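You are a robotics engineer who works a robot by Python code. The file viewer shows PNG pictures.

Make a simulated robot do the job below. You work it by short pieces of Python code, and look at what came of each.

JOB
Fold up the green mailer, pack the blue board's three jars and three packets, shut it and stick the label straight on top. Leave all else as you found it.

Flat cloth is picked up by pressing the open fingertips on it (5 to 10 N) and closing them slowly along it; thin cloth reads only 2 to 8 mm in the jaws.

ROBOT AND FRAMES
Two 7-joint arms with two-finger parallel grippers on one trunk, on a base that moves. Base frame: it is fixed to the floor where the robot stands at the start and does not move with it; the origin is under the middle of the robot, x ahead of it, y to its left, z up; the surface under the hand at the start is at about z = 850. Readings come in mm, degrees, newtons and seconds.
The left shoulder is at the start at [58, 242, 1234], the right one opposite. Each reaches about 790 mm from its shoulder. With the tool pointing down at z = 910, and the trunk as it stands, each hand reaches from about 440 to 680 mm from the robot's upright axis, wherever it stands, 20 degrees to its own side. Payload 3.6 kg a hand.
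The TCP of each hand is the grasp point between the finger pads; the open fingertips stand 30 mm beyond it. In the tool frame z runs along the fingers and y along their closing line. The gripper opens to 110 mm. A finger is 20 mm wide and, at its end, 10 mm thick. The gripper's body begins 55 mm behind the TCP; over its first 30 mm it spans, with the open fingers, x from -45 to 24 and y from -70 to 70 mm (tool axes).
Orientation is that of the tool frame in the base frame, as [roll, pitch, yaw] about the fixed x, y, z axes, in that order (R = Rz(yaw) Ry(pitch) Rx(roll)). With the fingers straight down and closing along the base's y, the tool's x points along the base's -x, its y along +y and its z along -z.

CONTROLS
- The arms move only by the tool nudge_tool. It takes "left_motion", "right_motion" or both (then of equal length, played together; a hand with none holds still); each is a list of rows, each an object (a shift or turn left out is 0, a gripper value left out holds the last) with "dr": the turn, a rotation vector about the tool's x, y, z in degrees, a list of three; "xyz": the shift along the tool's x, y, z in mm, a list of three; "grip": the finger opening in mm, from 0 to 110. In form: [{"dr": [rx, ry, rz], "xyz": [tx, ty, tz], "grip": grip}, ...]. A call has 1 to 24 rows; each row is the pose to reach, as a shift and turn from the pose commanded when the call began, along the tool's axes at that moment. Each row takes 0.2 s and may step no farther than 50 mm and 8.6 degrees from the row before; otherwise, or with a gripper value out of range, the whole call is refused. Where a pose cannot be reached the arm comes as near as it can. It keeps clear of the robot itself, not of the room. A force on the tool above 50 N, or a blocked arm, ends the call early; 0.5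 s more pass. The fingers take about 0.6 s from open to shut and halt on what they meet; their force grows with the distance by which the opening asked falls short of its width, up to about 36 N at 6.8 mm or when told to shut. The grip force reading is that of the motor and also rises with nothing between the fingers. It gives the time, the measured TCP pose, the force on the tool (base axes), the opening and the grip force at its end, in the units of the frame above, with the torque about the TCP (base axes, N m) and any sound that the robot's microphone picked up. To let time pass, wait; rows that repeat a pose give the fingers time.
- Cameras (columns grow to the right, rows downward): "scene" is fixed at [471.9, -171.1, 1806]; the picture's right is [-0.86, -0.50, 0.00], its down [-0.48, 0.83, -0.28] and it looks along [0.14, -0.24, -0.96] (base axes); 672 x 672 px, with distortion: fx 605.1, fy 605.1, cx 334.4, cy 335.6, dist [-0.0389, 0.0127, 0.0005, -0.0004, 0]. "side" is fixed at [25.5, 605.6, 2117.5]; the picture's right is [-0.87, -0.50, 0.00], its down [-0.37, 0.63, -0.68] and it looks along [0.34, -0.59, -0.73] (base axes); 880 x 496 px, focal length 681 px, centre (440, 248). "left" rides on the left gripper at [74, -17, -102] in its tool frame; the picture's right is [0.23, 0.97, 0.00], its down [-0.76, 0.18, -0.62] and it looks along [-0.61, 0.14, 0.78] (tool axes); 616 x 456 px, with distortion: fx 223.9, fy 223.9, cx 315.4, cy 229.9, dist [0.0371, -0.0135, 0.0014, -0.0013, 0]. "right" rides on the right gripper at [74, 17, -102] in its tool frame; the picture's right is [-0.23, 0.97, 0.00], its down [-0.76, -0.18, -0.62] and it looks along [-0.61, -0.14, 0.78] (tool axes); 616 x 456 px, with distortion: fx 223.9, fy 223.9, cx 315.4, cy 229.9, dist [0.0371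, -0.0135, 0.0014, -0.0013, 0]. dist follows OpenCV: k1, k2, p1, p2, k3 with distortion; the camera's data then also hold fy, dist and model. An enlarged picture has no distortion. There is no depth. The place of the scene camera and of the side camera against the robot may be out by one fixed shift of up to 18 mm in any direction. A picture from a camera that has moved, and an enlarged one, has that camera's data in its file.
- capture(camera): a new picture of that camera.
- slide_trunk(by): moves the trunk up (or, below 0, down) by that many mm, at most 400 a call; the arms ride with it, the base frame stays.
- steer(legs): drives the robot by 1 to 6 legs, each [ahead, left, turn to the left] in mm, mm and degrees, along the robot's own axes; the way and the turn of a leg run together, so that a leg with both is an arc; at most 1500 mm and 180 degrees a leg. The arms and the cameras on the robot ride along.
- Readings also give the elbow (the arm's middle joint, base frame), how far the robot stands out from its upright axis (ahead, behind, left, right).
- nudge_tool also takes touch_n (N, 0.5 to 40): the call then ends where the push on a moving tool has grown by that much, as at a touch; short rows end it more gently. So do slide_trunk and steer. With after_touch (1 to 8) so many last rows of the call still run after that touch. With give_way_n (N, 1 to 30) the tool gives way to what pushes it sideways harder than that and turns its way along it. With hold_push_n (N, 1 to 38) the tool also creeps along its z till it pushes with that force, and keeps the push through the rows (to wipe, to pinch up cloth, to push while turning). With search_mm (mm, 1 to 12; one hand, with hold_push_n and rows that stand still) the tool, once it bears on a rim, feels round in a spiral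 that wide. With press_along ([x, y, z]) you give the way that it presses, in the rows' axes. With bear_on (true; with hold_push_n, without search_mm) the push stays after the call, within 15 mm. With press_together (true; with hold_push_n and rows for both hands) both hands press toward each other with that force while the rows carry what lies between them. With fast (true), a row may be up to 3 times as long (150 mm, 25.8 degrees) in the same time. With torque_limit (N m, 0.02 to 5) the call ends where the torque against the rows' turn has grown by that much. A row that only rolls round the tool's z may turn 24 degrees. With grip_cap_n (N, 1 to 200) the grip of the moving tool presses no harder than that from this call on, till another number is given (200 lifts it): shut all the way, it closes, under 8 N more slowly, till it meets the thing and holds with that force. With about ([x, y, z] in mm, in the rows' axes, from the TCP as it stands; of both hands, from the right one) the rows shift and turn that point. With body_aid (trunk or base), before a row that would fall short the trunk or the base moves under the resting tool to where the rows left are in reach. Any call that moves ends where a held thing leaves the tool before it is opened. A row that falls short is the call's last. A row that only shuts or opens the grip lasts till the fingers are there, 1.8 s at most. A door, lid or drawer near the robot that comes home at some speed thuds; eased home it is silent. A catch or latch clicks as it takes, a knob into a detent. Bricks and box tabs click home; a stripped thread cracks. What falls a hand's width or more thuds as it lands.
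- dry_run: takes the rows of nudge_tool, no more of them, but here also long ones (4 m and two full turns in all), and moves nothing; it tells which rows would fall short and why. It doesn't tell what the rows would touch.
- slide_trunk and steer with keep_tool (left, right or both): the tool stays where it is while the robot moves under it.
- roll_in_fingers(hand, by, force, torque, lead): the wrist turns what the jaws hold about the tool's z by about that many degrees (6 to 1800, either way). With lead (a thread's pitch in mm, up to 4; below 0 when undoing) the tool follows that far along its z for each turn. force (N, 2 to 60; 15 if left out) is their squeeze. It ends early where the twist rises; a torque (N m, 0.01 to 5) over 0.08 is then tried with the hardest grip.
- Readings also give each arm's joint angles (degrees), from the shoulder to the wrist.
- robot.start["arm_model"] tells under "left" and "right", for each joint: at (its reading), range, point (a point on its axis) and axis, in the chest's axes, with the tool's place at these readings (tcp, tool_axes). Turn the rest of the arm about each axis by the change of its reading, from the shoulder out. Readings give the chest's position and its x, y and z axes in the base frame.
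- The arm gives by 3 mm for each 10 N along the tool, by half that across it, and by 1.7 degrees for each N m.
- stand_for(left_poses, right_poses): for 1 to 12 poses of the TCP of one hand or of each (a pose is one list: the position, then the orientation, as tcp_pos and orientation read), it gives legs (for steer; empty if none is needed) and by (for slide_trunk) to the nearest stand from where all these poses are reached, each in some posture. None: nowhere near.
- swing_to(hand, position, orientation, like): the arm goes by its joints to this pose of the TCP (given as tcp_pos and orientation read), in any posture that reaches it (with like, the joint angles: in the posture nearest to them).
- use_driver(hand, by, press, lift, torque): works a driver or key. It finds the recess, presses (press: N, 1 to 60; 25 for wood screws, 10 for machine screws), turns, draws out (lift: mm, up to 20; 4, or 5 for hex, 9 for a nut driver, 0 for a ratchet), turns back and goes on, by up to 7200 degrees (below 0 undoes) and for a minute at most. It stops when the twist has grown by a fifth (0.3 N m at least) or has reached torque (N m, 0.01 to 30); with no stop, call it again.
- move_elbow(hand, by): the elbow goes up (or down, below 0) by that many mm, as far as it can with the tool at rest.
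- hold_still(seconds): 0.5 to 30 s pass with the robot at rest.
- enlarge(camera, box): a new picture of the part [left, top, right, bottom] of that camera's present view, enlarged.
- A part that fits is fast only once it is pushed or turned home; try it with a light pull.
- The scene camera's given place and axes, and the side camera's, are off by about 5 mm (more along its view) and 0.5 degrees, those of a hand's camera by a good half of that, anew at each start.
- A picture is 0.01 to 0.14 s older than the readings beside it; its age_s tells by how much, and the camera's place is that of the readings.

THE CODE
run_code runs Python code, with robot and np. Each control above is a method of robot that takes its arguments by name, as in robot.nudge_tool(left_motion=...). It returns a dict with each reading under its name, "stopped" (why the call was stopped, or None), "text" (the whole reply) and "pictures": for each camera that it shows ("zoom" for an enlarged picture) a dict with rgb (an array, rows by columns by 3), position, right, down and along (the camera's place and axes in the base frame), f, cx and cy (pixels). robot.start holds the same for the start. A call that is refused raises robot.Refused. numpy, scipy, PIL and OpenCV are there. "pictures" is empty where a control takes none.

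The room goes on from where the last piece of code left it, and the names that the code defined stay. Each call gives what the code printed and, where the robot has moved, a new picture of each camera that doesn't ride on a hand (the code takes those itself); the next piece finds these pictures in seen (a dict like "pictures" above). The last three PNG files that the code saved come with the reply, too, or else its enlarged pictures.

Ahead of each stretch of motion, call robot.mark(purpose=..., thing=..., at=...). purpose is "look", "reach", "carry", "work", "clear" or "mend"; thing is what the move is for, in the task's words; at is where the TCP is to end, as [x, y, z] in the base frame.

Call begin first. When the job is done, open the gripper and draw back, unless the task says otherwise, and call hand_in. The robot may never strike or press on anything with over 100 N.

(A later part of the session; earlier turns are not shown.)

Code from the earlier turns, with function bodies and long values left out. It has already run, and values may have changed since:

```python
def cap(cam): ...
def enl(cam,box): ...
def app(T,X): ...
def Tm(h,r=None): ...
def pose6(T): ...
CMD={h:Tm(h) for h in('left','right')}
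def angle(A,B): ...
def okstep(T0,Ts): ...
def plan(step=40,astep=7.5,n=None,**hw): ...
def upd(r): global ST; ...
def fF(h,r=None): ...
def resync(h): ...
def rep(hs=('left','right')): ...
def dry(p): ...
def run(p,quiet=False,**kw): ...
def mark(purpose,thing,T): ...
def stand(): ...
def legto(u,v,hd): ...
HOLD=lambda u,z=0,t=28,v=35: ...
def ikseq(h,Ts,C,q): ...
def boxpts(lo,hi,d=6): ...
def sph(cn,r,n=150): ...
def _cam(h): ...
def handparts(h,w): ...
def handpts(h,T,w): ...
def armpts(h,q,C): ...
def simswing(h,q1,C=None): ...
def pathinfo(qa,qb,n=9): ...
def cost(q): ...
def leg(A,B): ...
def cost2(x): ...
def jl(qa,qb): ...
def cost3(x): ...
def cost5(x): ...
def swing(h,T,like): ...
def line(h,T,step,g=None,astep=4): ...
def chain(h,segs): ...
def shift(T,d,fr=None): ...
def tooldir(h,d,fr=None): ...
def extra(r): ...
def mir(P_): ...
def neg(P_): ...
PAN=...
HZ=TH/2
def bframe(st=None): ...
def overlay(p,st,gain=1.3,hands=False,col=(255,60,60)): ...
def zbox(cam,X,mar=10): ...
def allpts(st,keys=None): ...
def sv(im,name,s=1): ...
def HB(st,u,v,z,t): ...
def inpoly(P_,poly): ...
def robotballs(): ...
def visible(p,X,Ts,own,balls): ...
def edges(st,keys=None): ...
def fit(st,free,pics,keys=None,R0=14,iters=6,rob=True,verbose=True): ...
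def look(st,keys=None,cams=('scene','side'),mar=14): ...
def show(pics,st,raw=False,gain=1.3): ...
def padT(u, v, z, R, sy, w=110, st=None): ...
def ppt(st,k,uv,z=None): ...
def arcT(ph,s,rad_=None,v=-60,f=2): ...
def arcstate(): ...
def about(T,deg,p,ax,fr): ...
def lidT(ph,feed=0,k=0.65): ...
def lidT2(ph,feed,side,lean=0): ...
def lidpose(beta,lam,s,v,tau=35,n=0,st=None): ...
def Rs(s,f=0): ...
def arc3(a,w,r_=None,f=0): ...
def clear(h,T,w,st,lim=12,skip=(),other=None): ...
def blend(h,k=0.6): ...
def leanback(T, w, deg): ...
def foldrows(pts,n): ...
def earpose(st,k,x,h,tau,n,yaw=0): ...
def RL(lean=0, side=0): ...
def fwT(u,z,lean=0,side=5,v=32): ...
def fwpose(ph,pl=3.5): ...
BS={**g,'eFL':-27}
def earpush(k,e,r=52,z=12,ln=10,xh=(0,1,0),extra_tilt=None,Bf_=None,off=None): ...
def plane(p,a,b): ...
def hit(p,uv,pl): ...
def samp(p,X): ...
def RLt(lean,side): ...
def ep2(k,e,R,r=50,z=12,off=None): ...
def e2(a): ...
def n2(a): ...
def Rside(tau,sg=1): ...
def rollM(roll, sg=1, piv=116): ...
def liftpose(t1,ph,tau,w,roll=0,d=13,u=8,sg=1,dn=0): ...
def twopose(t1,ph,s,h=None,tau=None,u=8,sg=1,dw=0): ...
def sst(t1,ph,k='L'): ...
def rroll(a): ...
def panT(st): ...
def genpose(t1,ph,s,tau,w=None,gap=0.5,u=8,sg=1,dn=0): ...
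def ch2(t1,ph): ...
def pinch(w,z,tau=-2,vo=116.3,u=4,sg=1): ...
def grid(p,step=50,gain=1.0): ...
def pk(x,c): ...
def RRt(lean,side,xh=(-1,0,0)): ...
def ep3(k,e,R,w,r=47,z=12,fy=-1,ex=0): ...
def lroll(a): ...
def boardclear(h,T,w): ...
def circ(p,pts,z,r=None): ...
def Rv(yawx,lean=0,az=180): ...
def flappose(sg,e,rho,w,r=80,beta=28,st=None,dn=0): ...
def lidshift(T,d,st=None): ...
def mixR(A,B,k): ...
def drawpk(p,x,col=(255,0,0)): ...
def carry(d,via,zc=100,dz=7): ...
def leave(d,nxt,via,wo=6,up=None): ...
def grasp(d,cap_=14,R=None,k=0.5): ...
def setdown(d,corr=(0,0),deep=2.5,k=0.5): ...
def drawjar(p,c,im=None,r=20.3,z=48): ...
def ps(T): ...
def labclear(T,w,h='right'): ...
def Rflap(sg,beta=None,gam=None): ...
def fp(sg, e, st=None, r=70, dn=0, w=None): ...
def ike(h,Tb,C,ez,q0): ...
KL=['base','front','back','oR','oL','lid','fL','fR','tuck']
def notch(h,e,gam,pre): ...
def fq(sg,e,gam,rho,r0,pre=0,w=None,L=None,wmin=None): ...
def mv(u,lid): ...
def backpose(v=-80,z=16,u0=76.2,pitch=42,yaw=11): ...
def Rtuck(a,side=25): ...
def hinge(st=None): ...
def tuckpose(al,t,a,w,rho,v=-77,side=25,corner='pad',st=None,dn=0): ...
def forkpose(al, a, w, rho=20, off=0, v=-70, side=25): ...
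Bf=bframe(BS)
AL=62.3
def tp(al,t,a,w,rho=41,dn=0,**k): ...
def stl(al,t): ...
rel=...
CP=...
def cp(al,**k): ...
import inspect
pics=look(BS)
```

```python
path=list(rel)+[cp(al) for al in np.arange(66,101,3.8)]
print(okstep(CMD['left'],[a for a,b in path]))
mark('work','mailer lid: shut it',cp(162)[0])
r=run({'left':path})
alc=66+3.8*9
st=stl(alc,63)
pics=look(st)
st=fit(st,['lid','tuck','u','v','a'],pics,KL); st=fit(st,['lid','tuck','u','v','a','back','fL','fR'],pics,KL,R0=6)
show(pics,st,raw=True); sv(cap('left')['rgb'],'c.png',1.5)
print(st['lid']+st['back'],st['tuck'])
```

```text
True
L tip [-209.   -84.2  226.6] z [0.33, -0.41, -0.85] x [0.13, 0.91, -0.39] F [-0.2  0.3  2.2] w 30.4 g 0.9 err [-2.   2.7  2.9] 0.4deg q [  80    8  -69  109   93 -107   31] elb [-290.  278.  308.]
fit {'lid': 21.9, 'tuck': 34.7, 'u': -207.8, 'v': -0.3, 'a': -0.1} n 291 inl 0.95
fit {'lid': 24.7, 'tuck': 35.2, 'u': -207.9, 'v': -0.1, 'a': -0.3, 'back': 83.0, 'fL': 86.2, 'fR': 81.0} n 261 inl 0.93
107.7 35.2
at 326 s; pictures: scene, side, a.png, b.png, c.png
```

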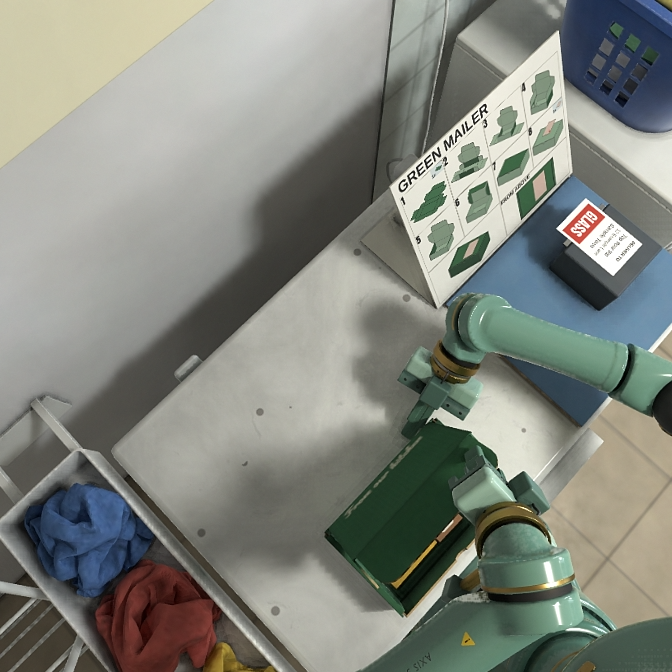

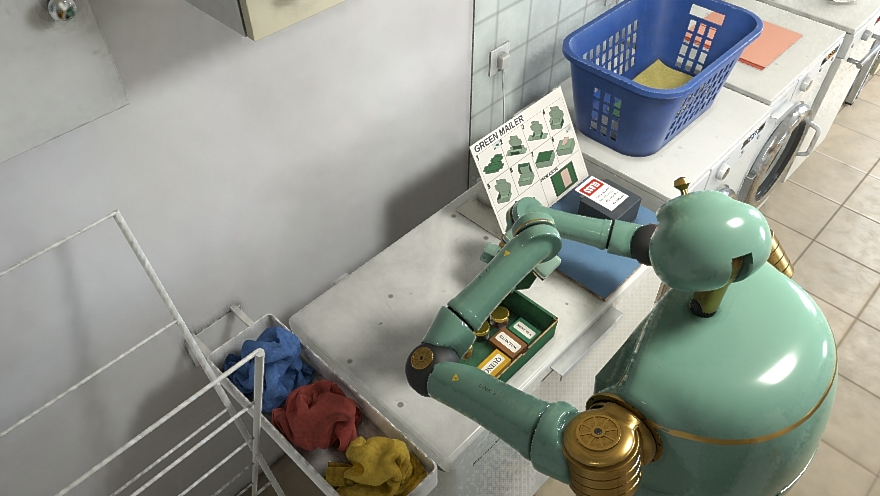

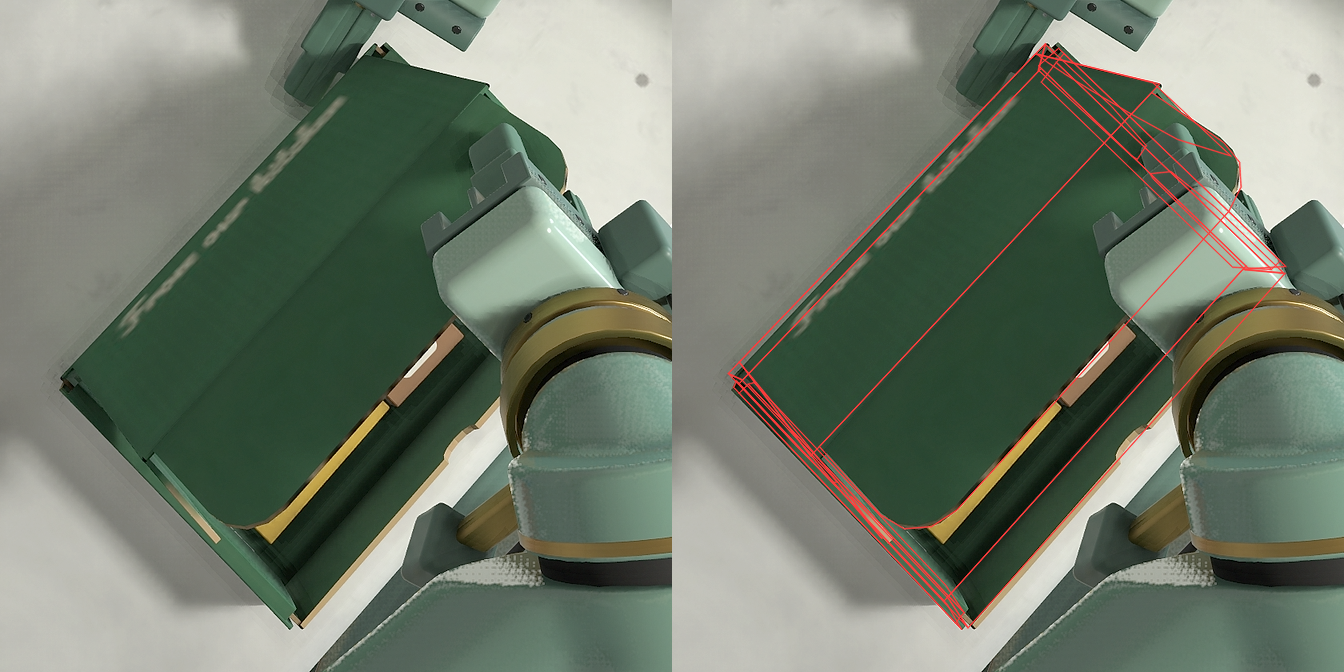

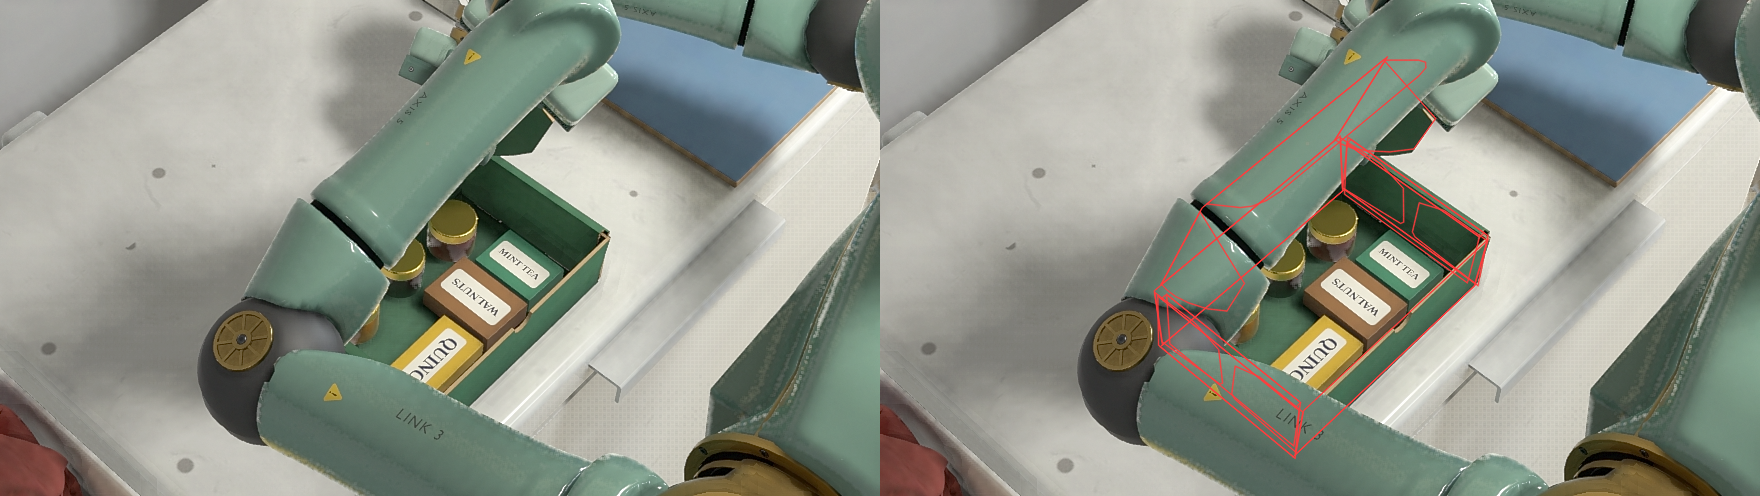

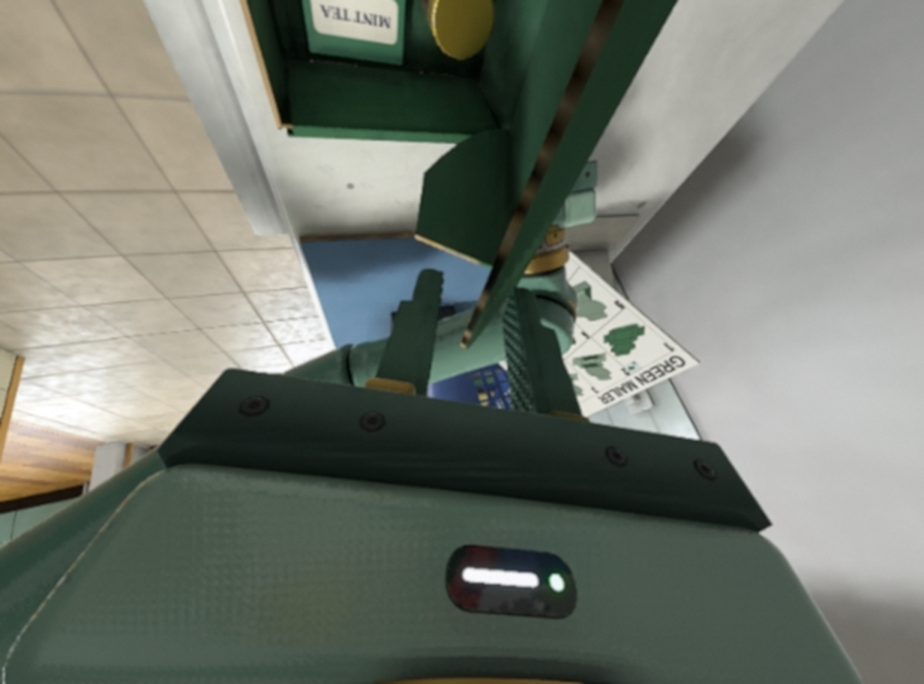

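```python
S1=dict(st); print(S1)
print({k:PAN[k] for k in ['lid','tuck','fR','front','back']})
Bf1=bframe(S1)
def fing(h,T,w,fr):
    M=np.linalg.inv(fr)@T
    for s in(1,-1):
        print(s,'pad tip',[app(M,[x,s*w/2,30]).round(1).tolist() for x in(-10,10)],'back tip',[app(M,[x,s*(w/2+10),30]).round(1).tolist() for x in(-10,10)])
fing('left',Tm('left'),30,panT(S1)['tuck'])
print(clear('left',Tm('left'),30,S1,lim=20))
print(clear('left',CMD['left'],30,S1,lim=20))
print(hinge(S1))
```

```text
{'u': -207.9, 'v': -0.1, 'a': -0.3, 'back': 83.0, 'lid': 24.7, 'tuck': 35.2, 'fR': 81.0, 'fL': 86.2, 'eBR': 90, 'eBL': 90, 'front': 86.6, 'eFL': 90, 'eFR': 90, 'oL': 90, 'phL': 180, 'oR': 90, 'sR': 90, 'iR': 90}
{'lid': ('back', [(141.3, -105), (141.3, 105), (286.4, 105), (286.4, -105)], (141.3, 0), (0, -1)), 'tuck': ('lid', [(286.4, -100), (286.4, 100), (327, 100), (338, 97), (345.7, 89), (348.8, 78), (348.8, -78), (345.7, -89), (338, -97), (327, -100)], (286.4, 0), (0, -1)), 'fR': ('lid', [(143, -105), (144, -112), (149, -121), (160, -133), (180, -149), (205, -163.5), (258.8, -163.5), (279.6, -105)], (0, -105), (-1, 0)), 'front': ('base', [(-73, -112.5), (-73, 112.5), (-141, 112.5), (-141, -112.5)], (-73, 0), (0, 1)), 'back': ('base', [(73, -112.5), (73, 112.5), (141, 112.5), (141, -112.5)], (73, 0), (0, -1))}
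1 pad tip [[323.5, -92.8, -6.1], [316.8, -74.6, -1.4]] back tip [[318.2, -92.6, -14.6], [311.5, -74.3, -9.9]]
-1 pad tip [[339.4, -93.6, 19.3], [332.7, -75.4, 24.0]] back tip [[344.7, -93.8, 27.8], [338.0, -75.6, 32.5]]
['f+/tuck 2', 'f-/tuck 9']
['f+/tuck 1', 'f-/tuck 9']
[81.3 69.2]
at 326 s; pictures: none, as the robot has not moved
```

```python
pl=cap('left'); pr=cap('right')
S2=fit(S1,['lid','tuck','fR'],[pl],['lid','tuck','fR'],R0=6)
S3=fit(S1,['lid','tuck','fR','fL','back','front','u','v','a'],pics+[pl,pr],KL,R0=5)
Ts=panT(S1)
z1=zbox('left',np.array([ppt(S1,'fR',q)@Bf[:3,:3].T+Bf[:3,3] for q in PAN['fR'][1]]) ,25) if False else None
z1=enl('left',[220,30,420,280])
show([z1,pr],S3,raw=True,gain=1.8)
print(PAN['fL'],PAN['iR'],PAN['oR'],PAN['sR'],HZ)
```

```text
fit {'lid': 24.6, 'tuck': 33.4, 'fR': 86.3} n 69 inl 0.94
fit {'lid': 23.8, 'tuck': 33.2, 'fR': 86.6, 'fL': 86.0, 'back': 83.8, 'front': 87.0, 'u': -207.6, 'v': -0.3, 'a': 0.1} n 451 inl 0.94
('lid', [(143, 105), (144, 112), (149, 121), (160, 133), (180, 149), (205, 163.5), (258.8, 163.5), (279.6, 105)], (0, 105), (1, 0)) ('sR', [(-71, -190), (71, -190), (68, -256), (-68, -256)], (0, -190), (-1, 0)) ('base', [(-75, -115), (75, -115), (75, -184), (-75, -184)], (0, -115), (-1, 0)) ('oR', [(-71.3, -184), (71.3, -184), (71, -190), (-71, -190)], (0, -184), (-1, 0)) 1.4
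at 326 s; pictures: a.png, b.png
```

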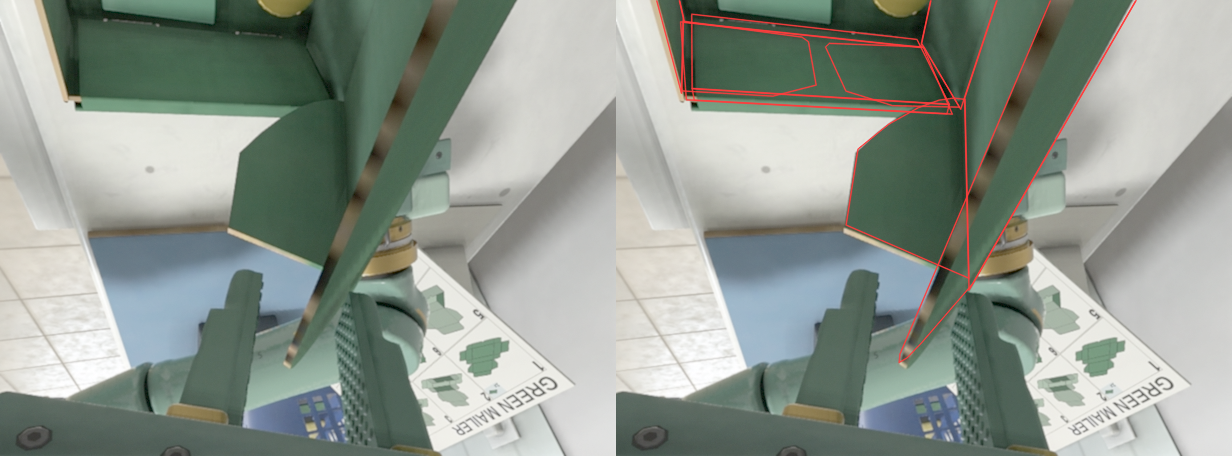

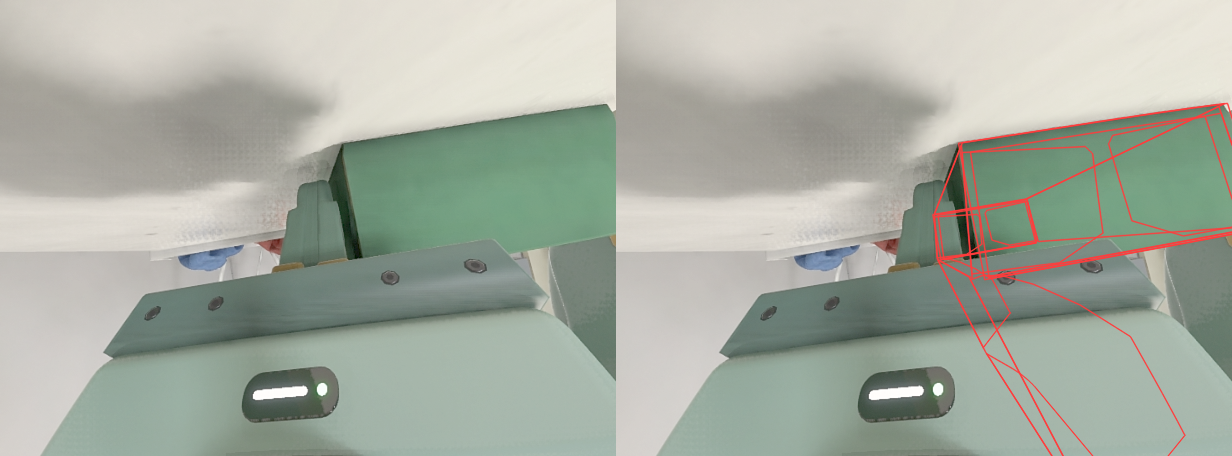

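```python
BS.update({k:S3[k] for k in ['u','v','a','back','front','lid','tuck','fR','fL']}); Bf=bframe(BS); AL=BS['lid']+BS['back']
fing('left',CMD['left'],30,panT(BS)['tuck']); fing('left',Tm('left'),30,panT(BS)['tuck'])
def gap(al,t,a,rho):
    b=np.radians(al+t-a)
    if b<=np.pi/2: return (62.4-rho)*np.sin(b)+2.4*np.cos(b)+1.0
    return float(np.interp(np.degrees(b),[90,100,135],[63.4-rho,63.4-rho,0]))
CP2=np.array([[0,107.6,33.5,111,31],[1,107.3,34,106,35.5],[2,107,35,102,39],[3,107,42,103,39],[4,107,50,106,39],[5,107,58,109,39],[6,108,66,113,39],[7,109,74,116,39],[8,111,81,118,39],[9,114,87,118,39],
 [10,118,91,117,39],[11,123,94,116,39],[12,128,96.5,115,39],[13,133,98.5,113.5,39],[14,138,100,112,39],[15,143,101,111,39],[16,147,101.5,110,39],[17,151,101.5,108.5,39],[18,155,101.5,107,39],[19,159,101,106,39],[20,162,100.5,105,39]])
def cq(s,**k):
    al,t,a,rho=[float(np.interp(s,CP2[:,0],CP2[:,j])) for j in(1,2,3,4)]
    w=gap(al,t,a,rho)
    if s<2: w=np.interp(s,[0,2],[30,w])
    return tp(al,t,a,w,rho,**k)
for s in range(21):
    T,w=cq(s); al,t,a,rho=CP2[s,1:]
    tipb=ppt(stl(al,t),'tuck',(348.8,0))
    print(s,al,t,'beta',al+t-a,app(np.linalg.inv(Bf)@T,[0,0,30]).round(1),round(w,1),'tucktip',tipb.round(1),clear('left',T,w,stl(al,t),lim=8))
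print('front top',ppt(BS,'front',(-141,0)),'now',app(np.linalg.inv(Bf)@CMD['left'],[0,0,30]))
path=[cq(s) for s in range(1,21)]
print(okstep(CMD['left'],[a for a,b in path])); dry({'left':path})
```

```text
1 pad tip [[320.6, -95.5, -3.5], [313.5, -77.4, 0.9]] back tip [[315.7, -95.4, -12.2], [308.5, -77.2, -7.8]]
-1 pad tip [[335.5, -96.0, 22.6], [328.4, -77.8, 26.9]] back tip [[340.5, -96.1, 31.3], [333.3, -78.0, 35.6]]
1 pad tip [[323.9, -92.7, -4.5], [316.9, -74.5, -0.0]] back tip [[318.9, -92.5, -13.1], [311.9, -74.3, -8.7]]
-1 pad tip [[338.8, -93.3, 21.5], [331.8, -75.1, 26.0]] back tip [[343.8, -93.5, 30.2], [336.8, -75.3, 34.6]]
0 107.6 33.5 beta 30.099999999999994 [ -2.4 -86.1 226.6] 30.0 tucktip [-12.1  -0.  246.8] ['f+/tuck 1']
1 107.3 34.0 beta 35.30000000000001 [ -2.5 -86.1 231.7] 24.3 tucktip [-11.5  -0.  246.9] ['f+/tuck 0', 'f-/tuck 7']
2 107.0 35.0 beta 40.0 [ -1.7 -86.1 235.3] 17.9 tucktip [-11.2   0.  246.5] ['f+/tuck 0', 'f-/tuck 1']
3 107.0 42.0 beta 46.0 [ -5.3 -86.1 231.1] 19.5 tucktip [-15.5  -0.  240.2] ['f+/tuck 0', 'f-/tuck 1']
4 107.0 50.0 beta 51.0 [ -8.6 -86.1 225.6] 20.7 tucktip [-19.5  -0.  232.4] ['f+/tuck 0', 'f-/tuck 1']
5 107.0 58.0 beta 56.0 [-11.1 -86.1 219.8] 21.7 tucktip [-22.3  -0.  224.2] ['f+/tuck 0', 'f-/tuck 1']
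6 108.0 66.0 beta 61.0 [-15.2 -86.1 212. ] 22.6 tucktip [-26.5  -0.  213.8] ['f+/tuck 0', 'f-/tuck 0']
7 109.0 74.0 beta 67.0 [-18.3 -86.1 204.3] 23.5 tucktip [-29.2   0.  203.2] ['f+/tuck 0', 'f-/tuck 0']
8 111.0 81.0 beta 74.0 [-22.7 -86.1 195.9] 24.2 tucktip [-32.7   0.  191.8] ['f+/tuck 0', 'f-/tuck 0']
9 114.0 87.0 beta 83.0 [-28.3 -86.1 187. ] 24.5 tucktip [-36.9  -0.  179.5] ['f+/tuck 0', 'f-/tuck 0']
10 118.0 91.0 beta 92.0 [-35.4 -86.1 178.1] 24.4 tucktip [-42.3  -0.  167.2] ['f+/tuck 1', 'f-/tuck 2']
11 123.0 94.0 beta 101.0 [-44.  -86.1 168.7] 23.7 tucktip [-48.5  -0.  153.4] ['f+/tuck 1', 'f-/tuck 7']
12 128.0 96.5 beta 109.5 [-49.4 -86.1 160. ] 17.8 tucktip [-53.5  -0.  139.9] ['f+/tuck 1']
13 133.0 98.5 beta 118.0 [-53.9 -86.1 151. ] 11.9 tucktip [-57.4   0.  126.6] ['f+/tuck 1']
14 138.0 100.0 beta 126.0 [-57.6 -86.1 141.4] 6.3 tucktip [-60.5   0.  113.5] ['f+/tuck 1']
15 143.0 101.0 beta 133.0 [-60.8 -86.1 131.2] 1.4 tucktip [-62.9   0.  100.5] ['f+/tuck 1', 'f-/tuck 8']
16 147.0 101.5 beta 138.5 [-63.9 -86.1 122.3] 0.0 tucktip [-64.2   0.   90.3] ['f+/tuck 1', 'f-/tuck 8']
17 151.0 101.5 beta 144.0 [-67.2 -86.1 113.2] 0.0 tucktip [-65.3   0.   80.1] ['f+/tuck 1']
18 155.0 101.5 beta 149.5 [-69.9 -86.1 103.8] 0.0 tucktip [-65.7  -0.   69.9] ['f+/tuck 1']
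19 159.0 101.0 beta 154.0 [-72.1 -86.1  94.3] 0.0 tucktip [-65.9  -0.   59.8] ['f+/tuck 1']
20 162.0 100.5 beta 157.5 [-73.4 -86.1  87. ] 0.0 tucktip [-65.8   0.   52.3] ['f+/lid 7', 'f+/tuck 1']
front top [-76.6   0.   69.3] now [  0.4 -86.7 223.7]
True
dry(20 rows): every row is in reach
at 326 s; pictures: scene, side
```

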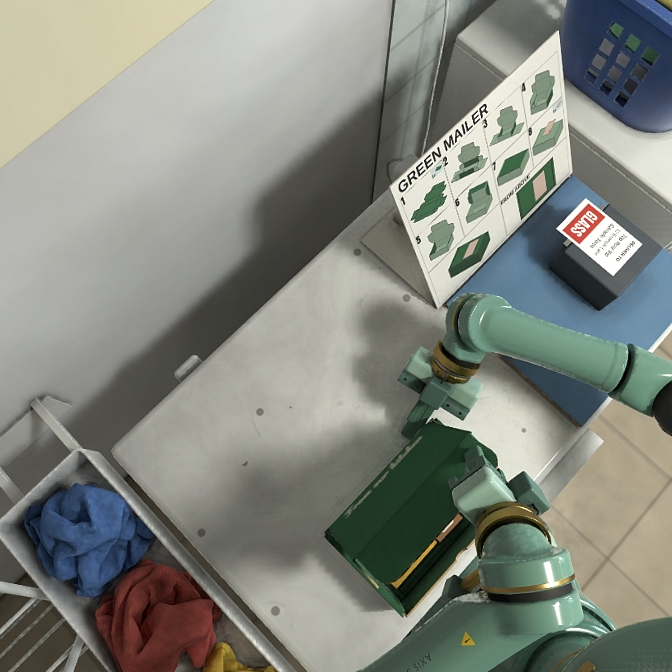

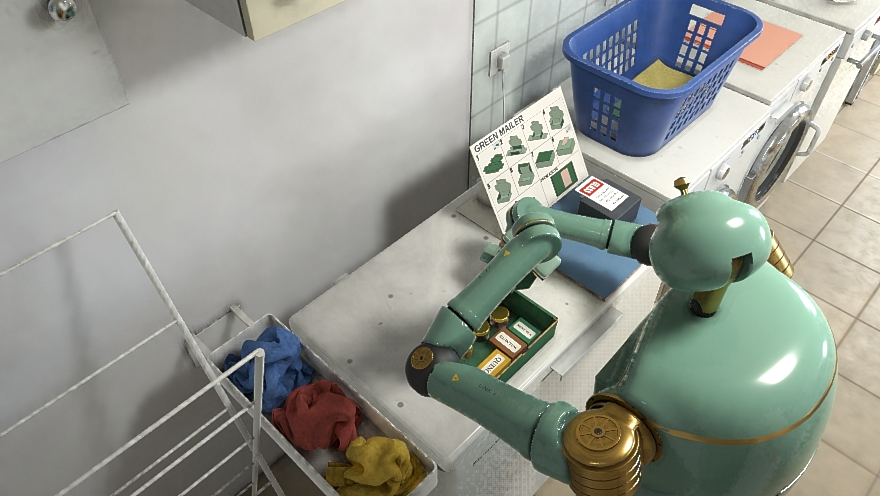

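```python
blend('left',0.6)
CP2=np.array([[0,107.6,33.5,111,31,30],[1,107.3,33.5,104,35.5,25],[2,107,34.5,97,39,19.5],[3,107,41,101,39,19.5],[4,107,48,107,39,19.5],[5,107,55,113,39,19.5],[6,107,62,117,39,19.5],[7,108,69,118,39,23.5],[8,109,76,118,39,23.5],[9,111,82,118,39,23.5],[10,114,87,118,39,23.5],
 [11,118,91,117,39,23.5],[12,123,94,116,39,23.5],[13,128,96.5,115,39,19],[14,133,98.5,113.5,39,13],[15,138,100,112,39,7],[16,143,101,111,39,2],[17,147,101.5,110,39,2],[18,151,101.5,108.5,39,2],[19,155,101.5,107,39,2],[20,159,101,106,39,2],[21,162,100.5,105,39,2]])
def cq(s,**k):
    al,t,a,rho,w=[float(np.interp(s,CP2[:,0],CP2[:,j])) for j in(1,2,3,4,5)]
    return tp(al,t,a,w,rho,**k)
path=[cq(s) for s in range(1,10)]
print(okstep(CMD['left'],[a for a,b in path]))
mark('work','mailer lid: bend the tuck flap in',path[-1][0])
r=run({'left':path})
st=stl(111,82)
pl=cap('left'); pics=look(st)
best=None
S2=fit(st,['lid','tuck'],pics+[pl],KL,R0=20); S2=fit(S2,['lid','tuck','u','v','a','back'],pics+[pl],KL,R0=6)
show(pics+[pl],S2,raw=True,gain=1.6); print(S2['lid']+S2['back'],S2['tuck'])
fing('left',Tm('left'),23.5,panT(S2)['tuck']); rep(['right'])
```

```text
True
L tip [-231.8  -86.9  203.1] z [0.44, -0.44, -0.78] x [0.21, 0.9, -0.38] F [-10.   -0.2  19.4] w 25.7 g 8.9 err [-2.6 -0.1  7.2] 1.7deg q [  76    8  -74  118   80 -107   34] elb [-298.  280.  278.]
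fit {'lid': 32.7, 'tuck': 50.2} n 407 inl 0.87
fit {'lid': 37.0, 'tuck': 46.4, 'u': -206.9, 'v': -0.6, 'a': 0.3, 'back': 81.3} n 471 inl 0.93
118.3 46.4
1 pad tip [[321.3, -95.2, -5.6], [315.1, -77.2, 0.5]] back tip [[314.2, -95.2, -12.7], [308.0, -77.2, -6.5]]
-1 pad tip [[338.0, -95.1, 10.9], [331.8, -77.1, 17.1]] back tip [[345.1, -95.1, 18.0], [338.9, -77.1, 24.1]]
R tip [-117.5  -77.4   16.7] z [-0.16, 0.72, -0.67] x [0.14, -0.66, -0.74] F [ 8.1  0.4 -2.4] w 0.0 g 27.8 err [0.9 0.2 0.8] 0.5deg q [ 50  25 -43  65 120 -97 -52] elb [-354. -340.  188.]
at 328 s; pictures: scene, side, a.png, b.png, c.png
```

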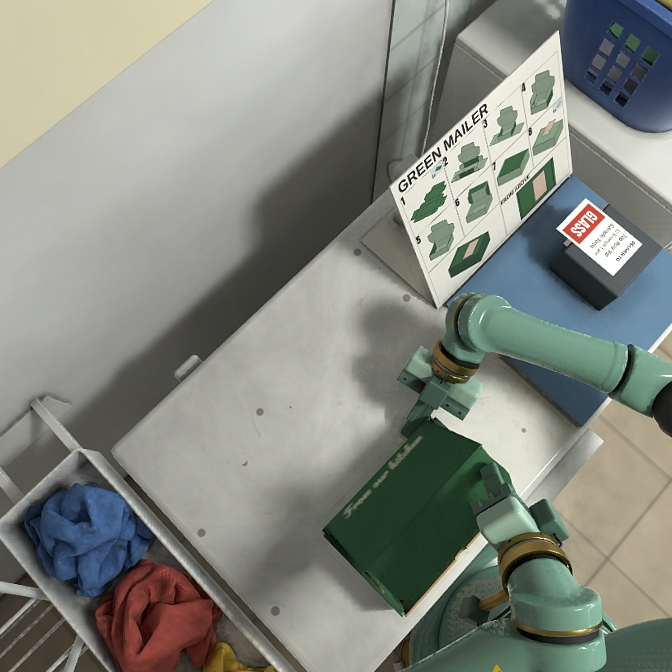

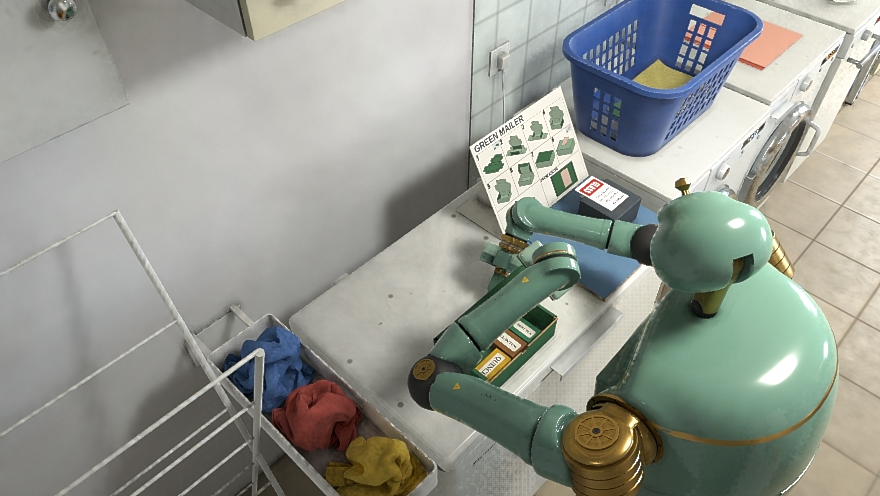

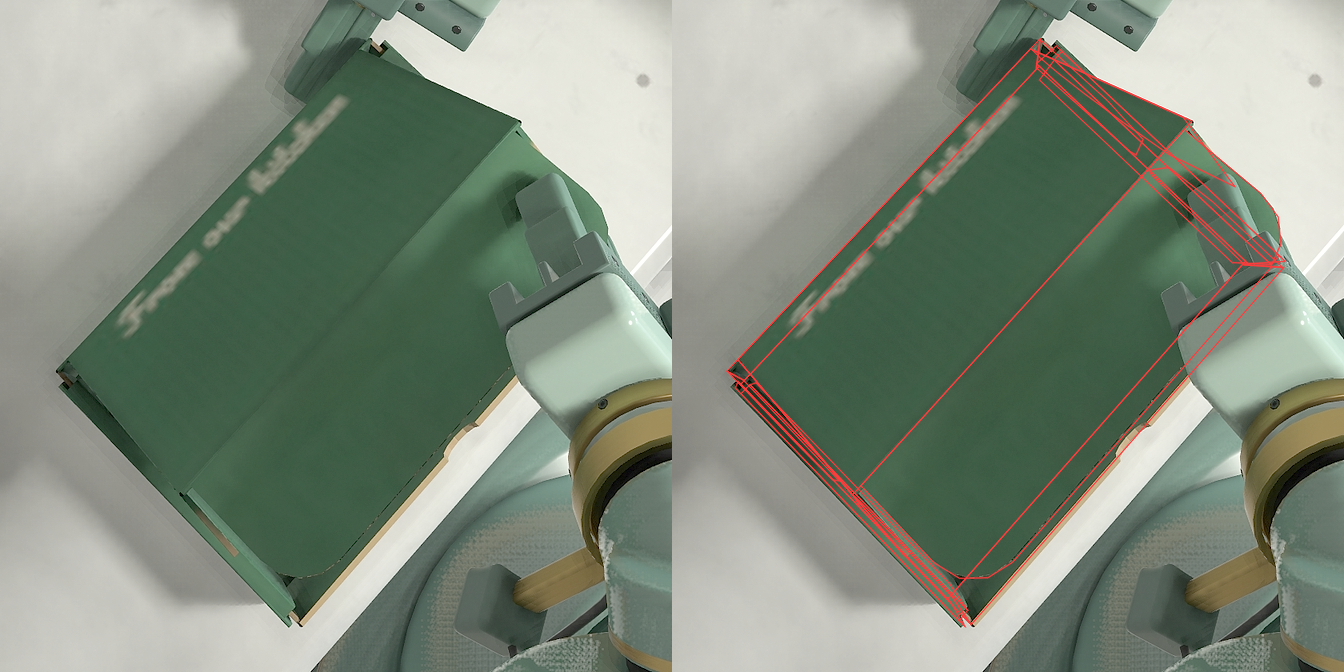

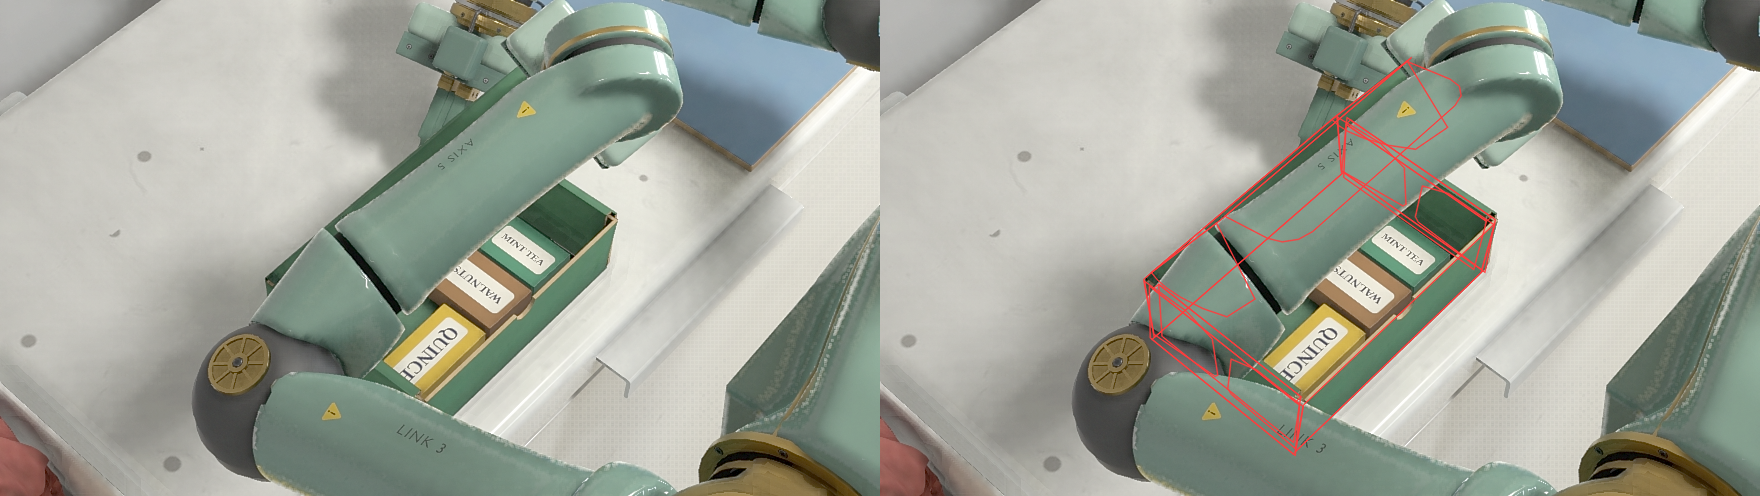

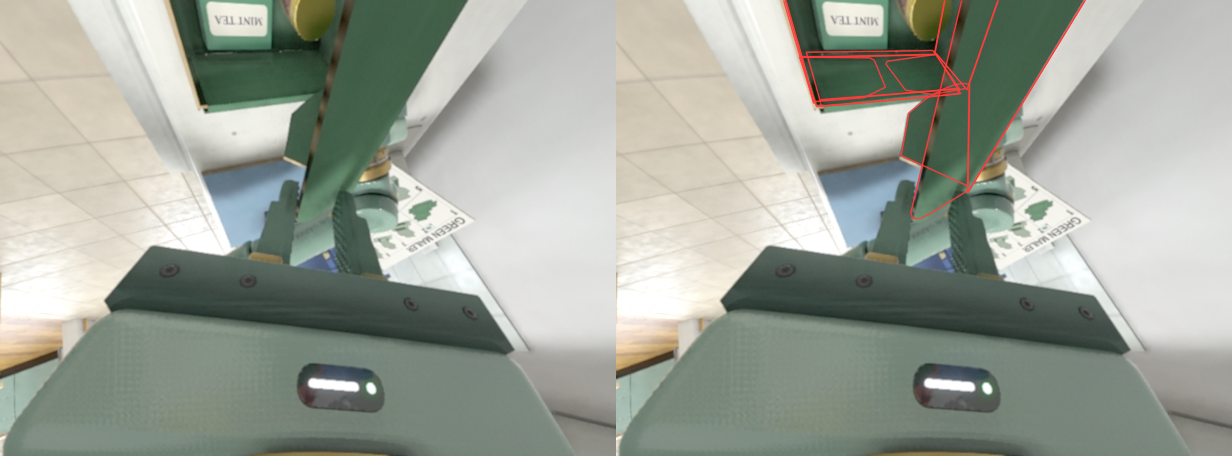

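```python
import math
Bi=np.linalg.inv(Bf)
def h2(T,w):
    M=Bi@T; c=app(M,[10,0,30])[[0,2]]; y=M[:3,1][[0,2]]; y=y/np.linalg.norm(y)
    if y[0]<0: y=-y
    return np.array([c[0],c[1],math.atan2(y[1],y[0])+math.pi/2,w])
def sim(H,al,t,mr=0.35,mf=1.0,k=2.0,grav=20.,rl=0,rt=33,err=(0,0,0),nsub=260,kc=5.,hg=None,keep=0.55):
    hx,hz=hinge() if hg is None else hg; L=145.1; R=62.4; out=[]; S={}; rad=math.pi/180
    for i in range(1,len(H)):
        for j in range(nsub):
            q=H[i-1]+(H[i]-H[i-1])*min(1,(j+1)/(nsub*0.9)); cx,cz,a,w=q; cx+=err[0]; cz+=err[1]; w+=err[2]
            ux,uz=math.cos(a),math.sin(a); yx,yz=uz,-ux
            qx,qz=hx+L*math.cos(al*rad),hz+L*math.sin(al*rad); ex,ez=math.cos((al+t)*rad),math.sin((al+t)*rad); nx,nz=ez,-ex
            th=al-83.8; rl=max(rl,keep*th); rt=max(rt,keep*t)
            Tl=-k*(th-rl)-grav*math.cos(al*rad); Tt=-k*(t-rt); Fx=Fz=0; info={}
            def apply(px,pz,fx,fz):
                return (px-hx)*fz-(pz-hz)*fx,(px-qx)*fz-(pz-qz)*fx
            J=[]
            for nm,o in(('rp',w/2),('rb',w/2+10),('fp',-w/2),('fb',-w/2-10)):
                px,pz=cx+o*yx,cz+o*yz; rho=(px-qx)*ex+(pz-qz)*ez; d=1.2-((px-qx)*nx+(pz-qz)*nz)
                if 0<rho<R and 0<d<9 and (nm in S or d<1.0):
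                    N=kc*d; s0=S.setdefault(nm,rho); f=kc*(rho-s0)
                    if abs(f)>mr*N: f=math.copysign(mr*N,f); S[nm]=rho-f/kc
                    fx,fz=-N*nx+f*ex,-N*nz+f*ez; a1,a2=apply(px,pz,fx,fz); Tl+=a1;Tt+=a2;Fx+=fx;Fz+=fz; info[nm]=round(rho)
                else: S.pop(nm,None)
            sg=-1.2 if (nx*yx+nz*yz)>0 else 1.2
            px,pz=qx+R*ex+sg*nx,qz+R*ez+sg*nz; s=(px-cx)*ux+(pz-cz)*uz; d=-w/2-((px-cx)*yx+(pz-cz)*yz)
            if s>1.5 and 0<d<9 and ('t' in S or d<1.0):
                N=kc*d; s0=S.setdefault('t',s); f=-kc*(s-s0)
                if abs(f)>mf*N: f=math.copysign(mf*N,f); S['t']=s+f/kc
                fx,fz=N*yx+f*ux,N*yz+f*uz; a1,a2=apply(px,pz,fx,fz); Tl+=a1;Tt+=a2;Fx+=fx;Fz+=fz; info['tip']=round(s)
            else: S.pop('t',None)
            # viscous drag at the crease and at the flap's tip
            J1=np.array([[-(qz-hz),0],[qx-hx,0]]); J2=np.array([[-(pz-hz),-(pz-qz)],[px-hx,px-qx]])
            dq=np.linalg.solve((J1.T@J1+J2.T@J2)*kc*2.2,[Tl,Tt])/rad; al+=dq[0]; t+=dq[1]
        out.append((round(al,1),round(t,1),round(math.hypot(Fx,Fz),1),info))
    return out
H0=[h2(*cq(s)) for s in range(0,10)]
for mr in(0.15,0.3,0.45,0.6,1.0):
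  for mf in (0.6,1.0,1.5):
    o=sim(H0,107.3,33.5,mr,mf,rl=13); print(mr,mf,[x[:3] for x in o[3::2]],o[-1])
```

```text
0.15 0.6 [(np.float64(109.4), np.float64(38.4), 0.9), (np.float64(109.2), np.float64(52.8), 5.3), (np.float64(112.1), np.float64(62.3), 11.3)] (np.float64(113.7), np.float64(68.6), 16.0, {'rp': 32, 'rb': 23, 'tip': 15})
0.15 1.0 [(np.float64(109.3), np.float64(38.9), 0.9), (np.float64(109.0), np.float64(53.4), 5.1), (np.float64(112.1), np.float64(62.6), 11.2)] (np.float64(113.8), np.float64(67.1), 19.3, {'rp': 32, 'rb': 23, 'tip': 17})
0.15 1.5 [(np.float64(109.2), np.float64(39.3), 0.9), (np.float64(108.9), np.float64(53.7), 5.0), (np.float64(112.0), np.float64(62.8), 11.0)] (np.float64(113.8), np.float64(67.3), 19.0, {'rp': 32, 'rb': 23, 'tip': 17})
0.3 0.6 [(np.float64(109.0), np.float64(39.9), 1.0), (np.float64(108.8), np.float64(54.2), 4.9), (np.float64(110.6), np.float64(69.8), 5.4)] (np.float64(112.3), np.float64(75.7), 7.0, {'rp': 36, 'tip': 9})
0.3 1.0 [(np.float64(109.0), np.float64(40.2), 1.0), (np.float64(108.7), np.float64(54.6), 4.8), (np.float64(111.4), np.float64(65.2), 9.3)] (np.float64(113.1), np.float64(70.5), 14.0, {'rp': 34, 'rb': 24, 'tip': 14})
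0.3 1.5 [(np.float64(108.9), np.float64(40.5), 1.0), (np.float64(108.7), np.float64(54.7), 4.8), (np.float64(111.7), np.float64(63.9), 10.4)] (np.float64(113.5), np.float64(68.3), 17.9, {'rp': 33, 'rb': 24, 'tip': 16})
0.45 0.6 [(np.float64(108.7), np.float64(41.4), 1.0), (np.float64(108.5), np.float64(55.4), 4.5), (np.float64(110.3), np.float64(71.0), 4.5)] (np.float64(112.1), np.float64(76.8), 5.9, {'rp': 36, 'tip': 8})
0.45 1.0 [(np.float64(108.6), np.float64(41.6), 1.0), (np.float64(108.4), np.float64(55.6), 4.5), (np.float64(110.4), np.float64(70.5), 5.0)] (np.float64(112.2), np.float64(75.7), 7.2, {'rp': 36, 'tip': 9})
0.45 1.5 [(np.float64(108.6), np.float64(41.7), 1.0), (np.float64(108.4), np.float64(55.7), 4.4), (np.float64(110.4), np.float64(70.0), 5.5)] (np.float64(112.3), np.float64(74.6), 8.5, {'rp': 36, 'tip': 10})
0.6 0.6 [(np.float64(108.2), np.float64(43.5), 0.7), (np.float64(108.2), np.float64(56.7), 4.1), (np.float64(110.0), np.float64(72.7), 3.2)] (np.float64(111.8), np.float64(78.4), 4.4, {'rp': 37, 'tip': 7})
0.6 1.0 [(np.float64(108.2), np.float64(43.6), 0.8), (np.float64(108.2), np.float64(56.7), 4.1), (np.float64(110.0), np.float64(72.4), 3.5)] (np.float64(111.8), np.float64(77.7), 5.3, {'rp': 37, 'tip': 8})
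0.6 1.5 [(np.float64(108.1), np.float64(43.7), 0.8), (np.float64(108.1), np.float64(56.8), 4.0), (np.float64(110.0), np.float64(72.2), 3.7)] (np.float64(111.9), np.float64(76.9), 6.2, {'rp': 37, 'tip': 8})
1.0 0.6 [(np.float64(107.2), np.float64(47.0), 1.0), (np.float64(107.2), np.float64(60.6), 2.4), (np.float64(109.2), np.float64(75.1), 2.0)] (np.float64(111.2), np.float64(81.2), 2.0, {'rp': 39})
1.0 1.0 [(np.float64(107.2), np.float64(47.0), 1.0), (np.float64(107.2), np.float64(60.4), 2.5), (np.float64(109.2), np.float64(75.1), 2.0)] (np.float64(111.2), np.float64(81.2), 2.0, {'rp': 39})
1.0 1.5 [(np.float64(107.2), np.float64(47.0), 1.0), (np.float64(107.3), np.float64(60.4), 2.5), (np.float64(109.2), np.float64(75.1), 2.0)] (np.float64(111.2), np.float64(81.2), 2.0, {'rp': 39})
at 328 s; pictures: none, as the robot has not moved
```

```python
def sim(H,al,t,mr=0.35,mf=1.0,k=2.0,grav=20.,rl=0,rt=33,err=(0,0,0),nsub=900,kc=25.,kh=2.5,kg=5.3,keep=0.55):
    hx,hz=hinge(); L=145.1; R=62.4; out=[]; S={}; rad=math.pi/180; dx=dz=dw=0.; H=[list(map(float,h)) for h in H]; c=kc*4.5
    for i in range(1,len(H)):
        for j in range(nsub):
            f_=min(1,(j+1)/(nsub*0.8)); cx,cz,a,w=[p+(q-p)*f_ for p,q in zip(H[i-1],H[i])]; cx+=err[0]+dx; cz+=err[1]+dz; w+=err[2]+dw
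            ux,uz=math.cos(a),math.sin(a); yx,yz=uz,-ux
            qx,qz=hx+L*math.cos(al*rad),hz+L*math.sin(al*rad); ex,ez=math.cos((al+t)*rad),math.sin((al+t)*rad); nx,nz=ez,-ex
            th=al-83.8; rl=max(rl,keep*th); rt=max(rt,keep*t)
            Tl=-k*(th-rl)-grav*math.cos(al*rad); Tt=-k*(t-rt); Fx=Fz=G=0; info={}
            for nm,o in(('rp',w/2),('rb',w/2+10),('fp',-w/2),('fb',-w/2-10)):
                px,pz=cx+o*yx,cz+o*yz; rho=(px-qx)*ex+(pz-qz)*ez; d=1.2-((px-qx)*nx+(pz-qz)*nz)
                if 0<rho<R and 0<d<5 and (nm in S or d<0.6 or (i==1 and j==0)):
                    N=kc*d; s0=S.setdefault(nm,rho); f=kc*(rho-s0)
                    if abs(f)>mr*N: f=math.copysign(mr*N,f); S[nm]=rho-f/kc
                    fx,fz=-N*nx+f*ex,-N*nz+f*ez; Tl+=(px-hx)*fz-(pz-hz)*fx; Tt+=(px-qx)*fz-(pz-qz)*fx; Fx+=fx;Fz+=fz; info[nm]=round(rho); G-=math.copysign(.5,o)*(fx*yx+fz*yz)
                else: S.pop(nm,None)
            sg=-1.2 if (nx*yx+nz*yz)>0 else 1.2
            px,pz=qx+R*ex+sg*nx,qz+R*ez+sg*nz; s=(px-cx)*ux+(pz-cz)*uz; d=-w/2-((px-cx)*yx+(pz-cz)*yz)
            if s>1.5 and 0<d<5 and ('t' in S or d<0.6):
                N=kc*d; s0=S.setdefault('t',s); f=-kc*(s-s0)
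                if abs(f)>mf*N: f=math.copysign(mf*N,f); S['t']=s+f/kc
                fx,fz=N*yx+f*ux,N*yz+f*uz; Tl+=(px-hx)*fz-(pz-hz)*fx; Tt+=(px-qx)*fz-(pz-qz)*fx; Fx+=fx;Fz+=fz; info['tip']=round(s); G+=N/2
            else: S.pop('t',None)
            r2=(px-hx)**2+(pz-hz)**2; A11=0.3*L*L+r2; A12=(px-hx)*(px-qx)+(pz-hz)*(pz-qz); A22=R*R; D=(A11*A22-A12*A12)*c*rad
            al+=(A22*Tl-A12*Tt)/D; t+=(A11*Tt-A12*Tl)/D
            dx+=(-Fx-kh*dx)/c; dz+=(-Fz-kh*dz)/c; dw+=(G-kg*dw)/c
        out.append((round(float(al)),round(float(t)),round(math.hypot(Fx,Fz),1),info))
    return out
import time; t0=time.time()
for mr in(0.15,0.3,0.45,0.7,1.0):
  for mf in (0.6,1.0):
    for e in [(0,0,0),(0,0,2)]:
      o=sim(H0,107.3,33.5,mr,mf,rl=13,err=e); print(mr,mf,e,[x[:3] for x in o[2::2]],o[-1][3])
print(time.time()-t0)
```

```text
0.15 0.6 (0, 0, 0) [(108, 36, 0.4), (112, 35, 0.8), (117, 29, 0.7), (124, 19, 1.1)] {'rp': 12}
0.15 0.6 (0, 0, 2) [(108, 35, 0.4), (112, 34, 0.5), (117, 28, 0.7), (124, 19, 1.1)] {'rp': 12}
0.15 1.0 (0, 0, 0) [(108, 36, 0.4), (112, 35, 0.8), (114, 43, 5.1), (119, 42, 20.4)] {'rp': 25, 'tip': 26}
0.15 1.0 (0, 0, 2) [(108, 35, 0.4), (112, 34, 0.5), (117, 28, 0.7), (124, 19, 1.1)] {'rp': 12}
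0.3 0.6 (0, 0, 0) [(108, 37, 0.5), (111, 40, 2.2), (113, 49, 6.1), (117, 49, 21.5)] {'rp': 28, 'tip': 22}
0.3 0.6 (0, 0, 2) [(108, 37, 0.5), (111, 38, 0.7), (116, 33, 0.8), (124, 21, 1.1)] {'rp': 12}
0.3 1.0 (0, 0, 0) [(108, 37, 0.5), (111, 40, 2.3), (113, 50, 6.0), (117, 50, 21.5)] {'rp': 28, 'tip': 22}
0.3 1.0 (0, 0, 2) [(108, 37, 0.5), (111, 38, 0.7), (116, 33, 0.8), (124, 21, 1.1)] {'rp': 12}
0.45 0.6 (0, 0, 0) [(108, 38, 0.7), (109, 45, 2.5), (110, 62, 2.8), (113, 71, 9.5)] {'rp': 35, 'tip': 10}
0.45 0.6 (0, 0, 2) [(107, 38, 0.7), (109, 44, 1.1), (112, 52, 3.1), (116, 56, 17.2)] {'rp': 29, 'tip': 19}
0.45 1.0 (0, 0, 0) [(108, 38, 0.7), (109, 45, 2.5), (110, 61, 2.9), (113, 69, 11.6)] {'rp': 35, 'tip': 11}
0.45 1.0 (0, 0, 2) [(107, 38, 0.7), (109, 44, 1.1), (112, 52, 3.1), (116, 54, 18.5)] {'rp': 29, 'tip': 19}
0.7 0.6 (0, 0, 0) [(107, 39, 0.9), (108, 52, 1.9), (108, 66, 2.5), (111, 80, 2.6)] {'rp': 38, 'tip': 5}
0.7 0.6 (0, 0, 2) [(107, 39, 0.9), (107, 52, 1.9), (108, 66, 2.6), (111, 80, 2.6)] {'rp': 38}
0.7 1.0 (0, 0, 0) [(107, 39, 0.9), (108, 52, 1.9), (108, 66, 2.5), (111, 80, 2.6)] {'rp': 38, 'tip': 5}
0.7 1.0 (0, 0, 2) [(107, 39, 0.9), (107, 52, 1.9), (108, 66, 2.6), (111, 80, 2.6)] {'rp': 38}
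1.0 0.6 (0, 0, 0) [(107, 39, 1.1), (107, 53, 2.0), (108, 67, 2.5), (111, 80, 2.5)] {'rp': 39}
1.0 0.6 (0, 0, 2) [(107, 39, 1.1), (107, 53, 2.0), (108, 67, 2.5), (111, 80, 2.6)] {'rp': 39}
1.0 1.0 (0, 0, 0) [(107, 39, 1.1), (107, 53, 2.0), (108, 67, 2.5), (111, 80, 2.5)] {'rp': 39}
1.0 1.0 (0, 0, 2) [(107, 39, 1.1), (107, 53, 2.0), (108, 67, 2.5), (111, 80, 2.6)] {'rp': 39}
7.831743001937866
at 328 s; pictures: none, as the robot has not moved
```

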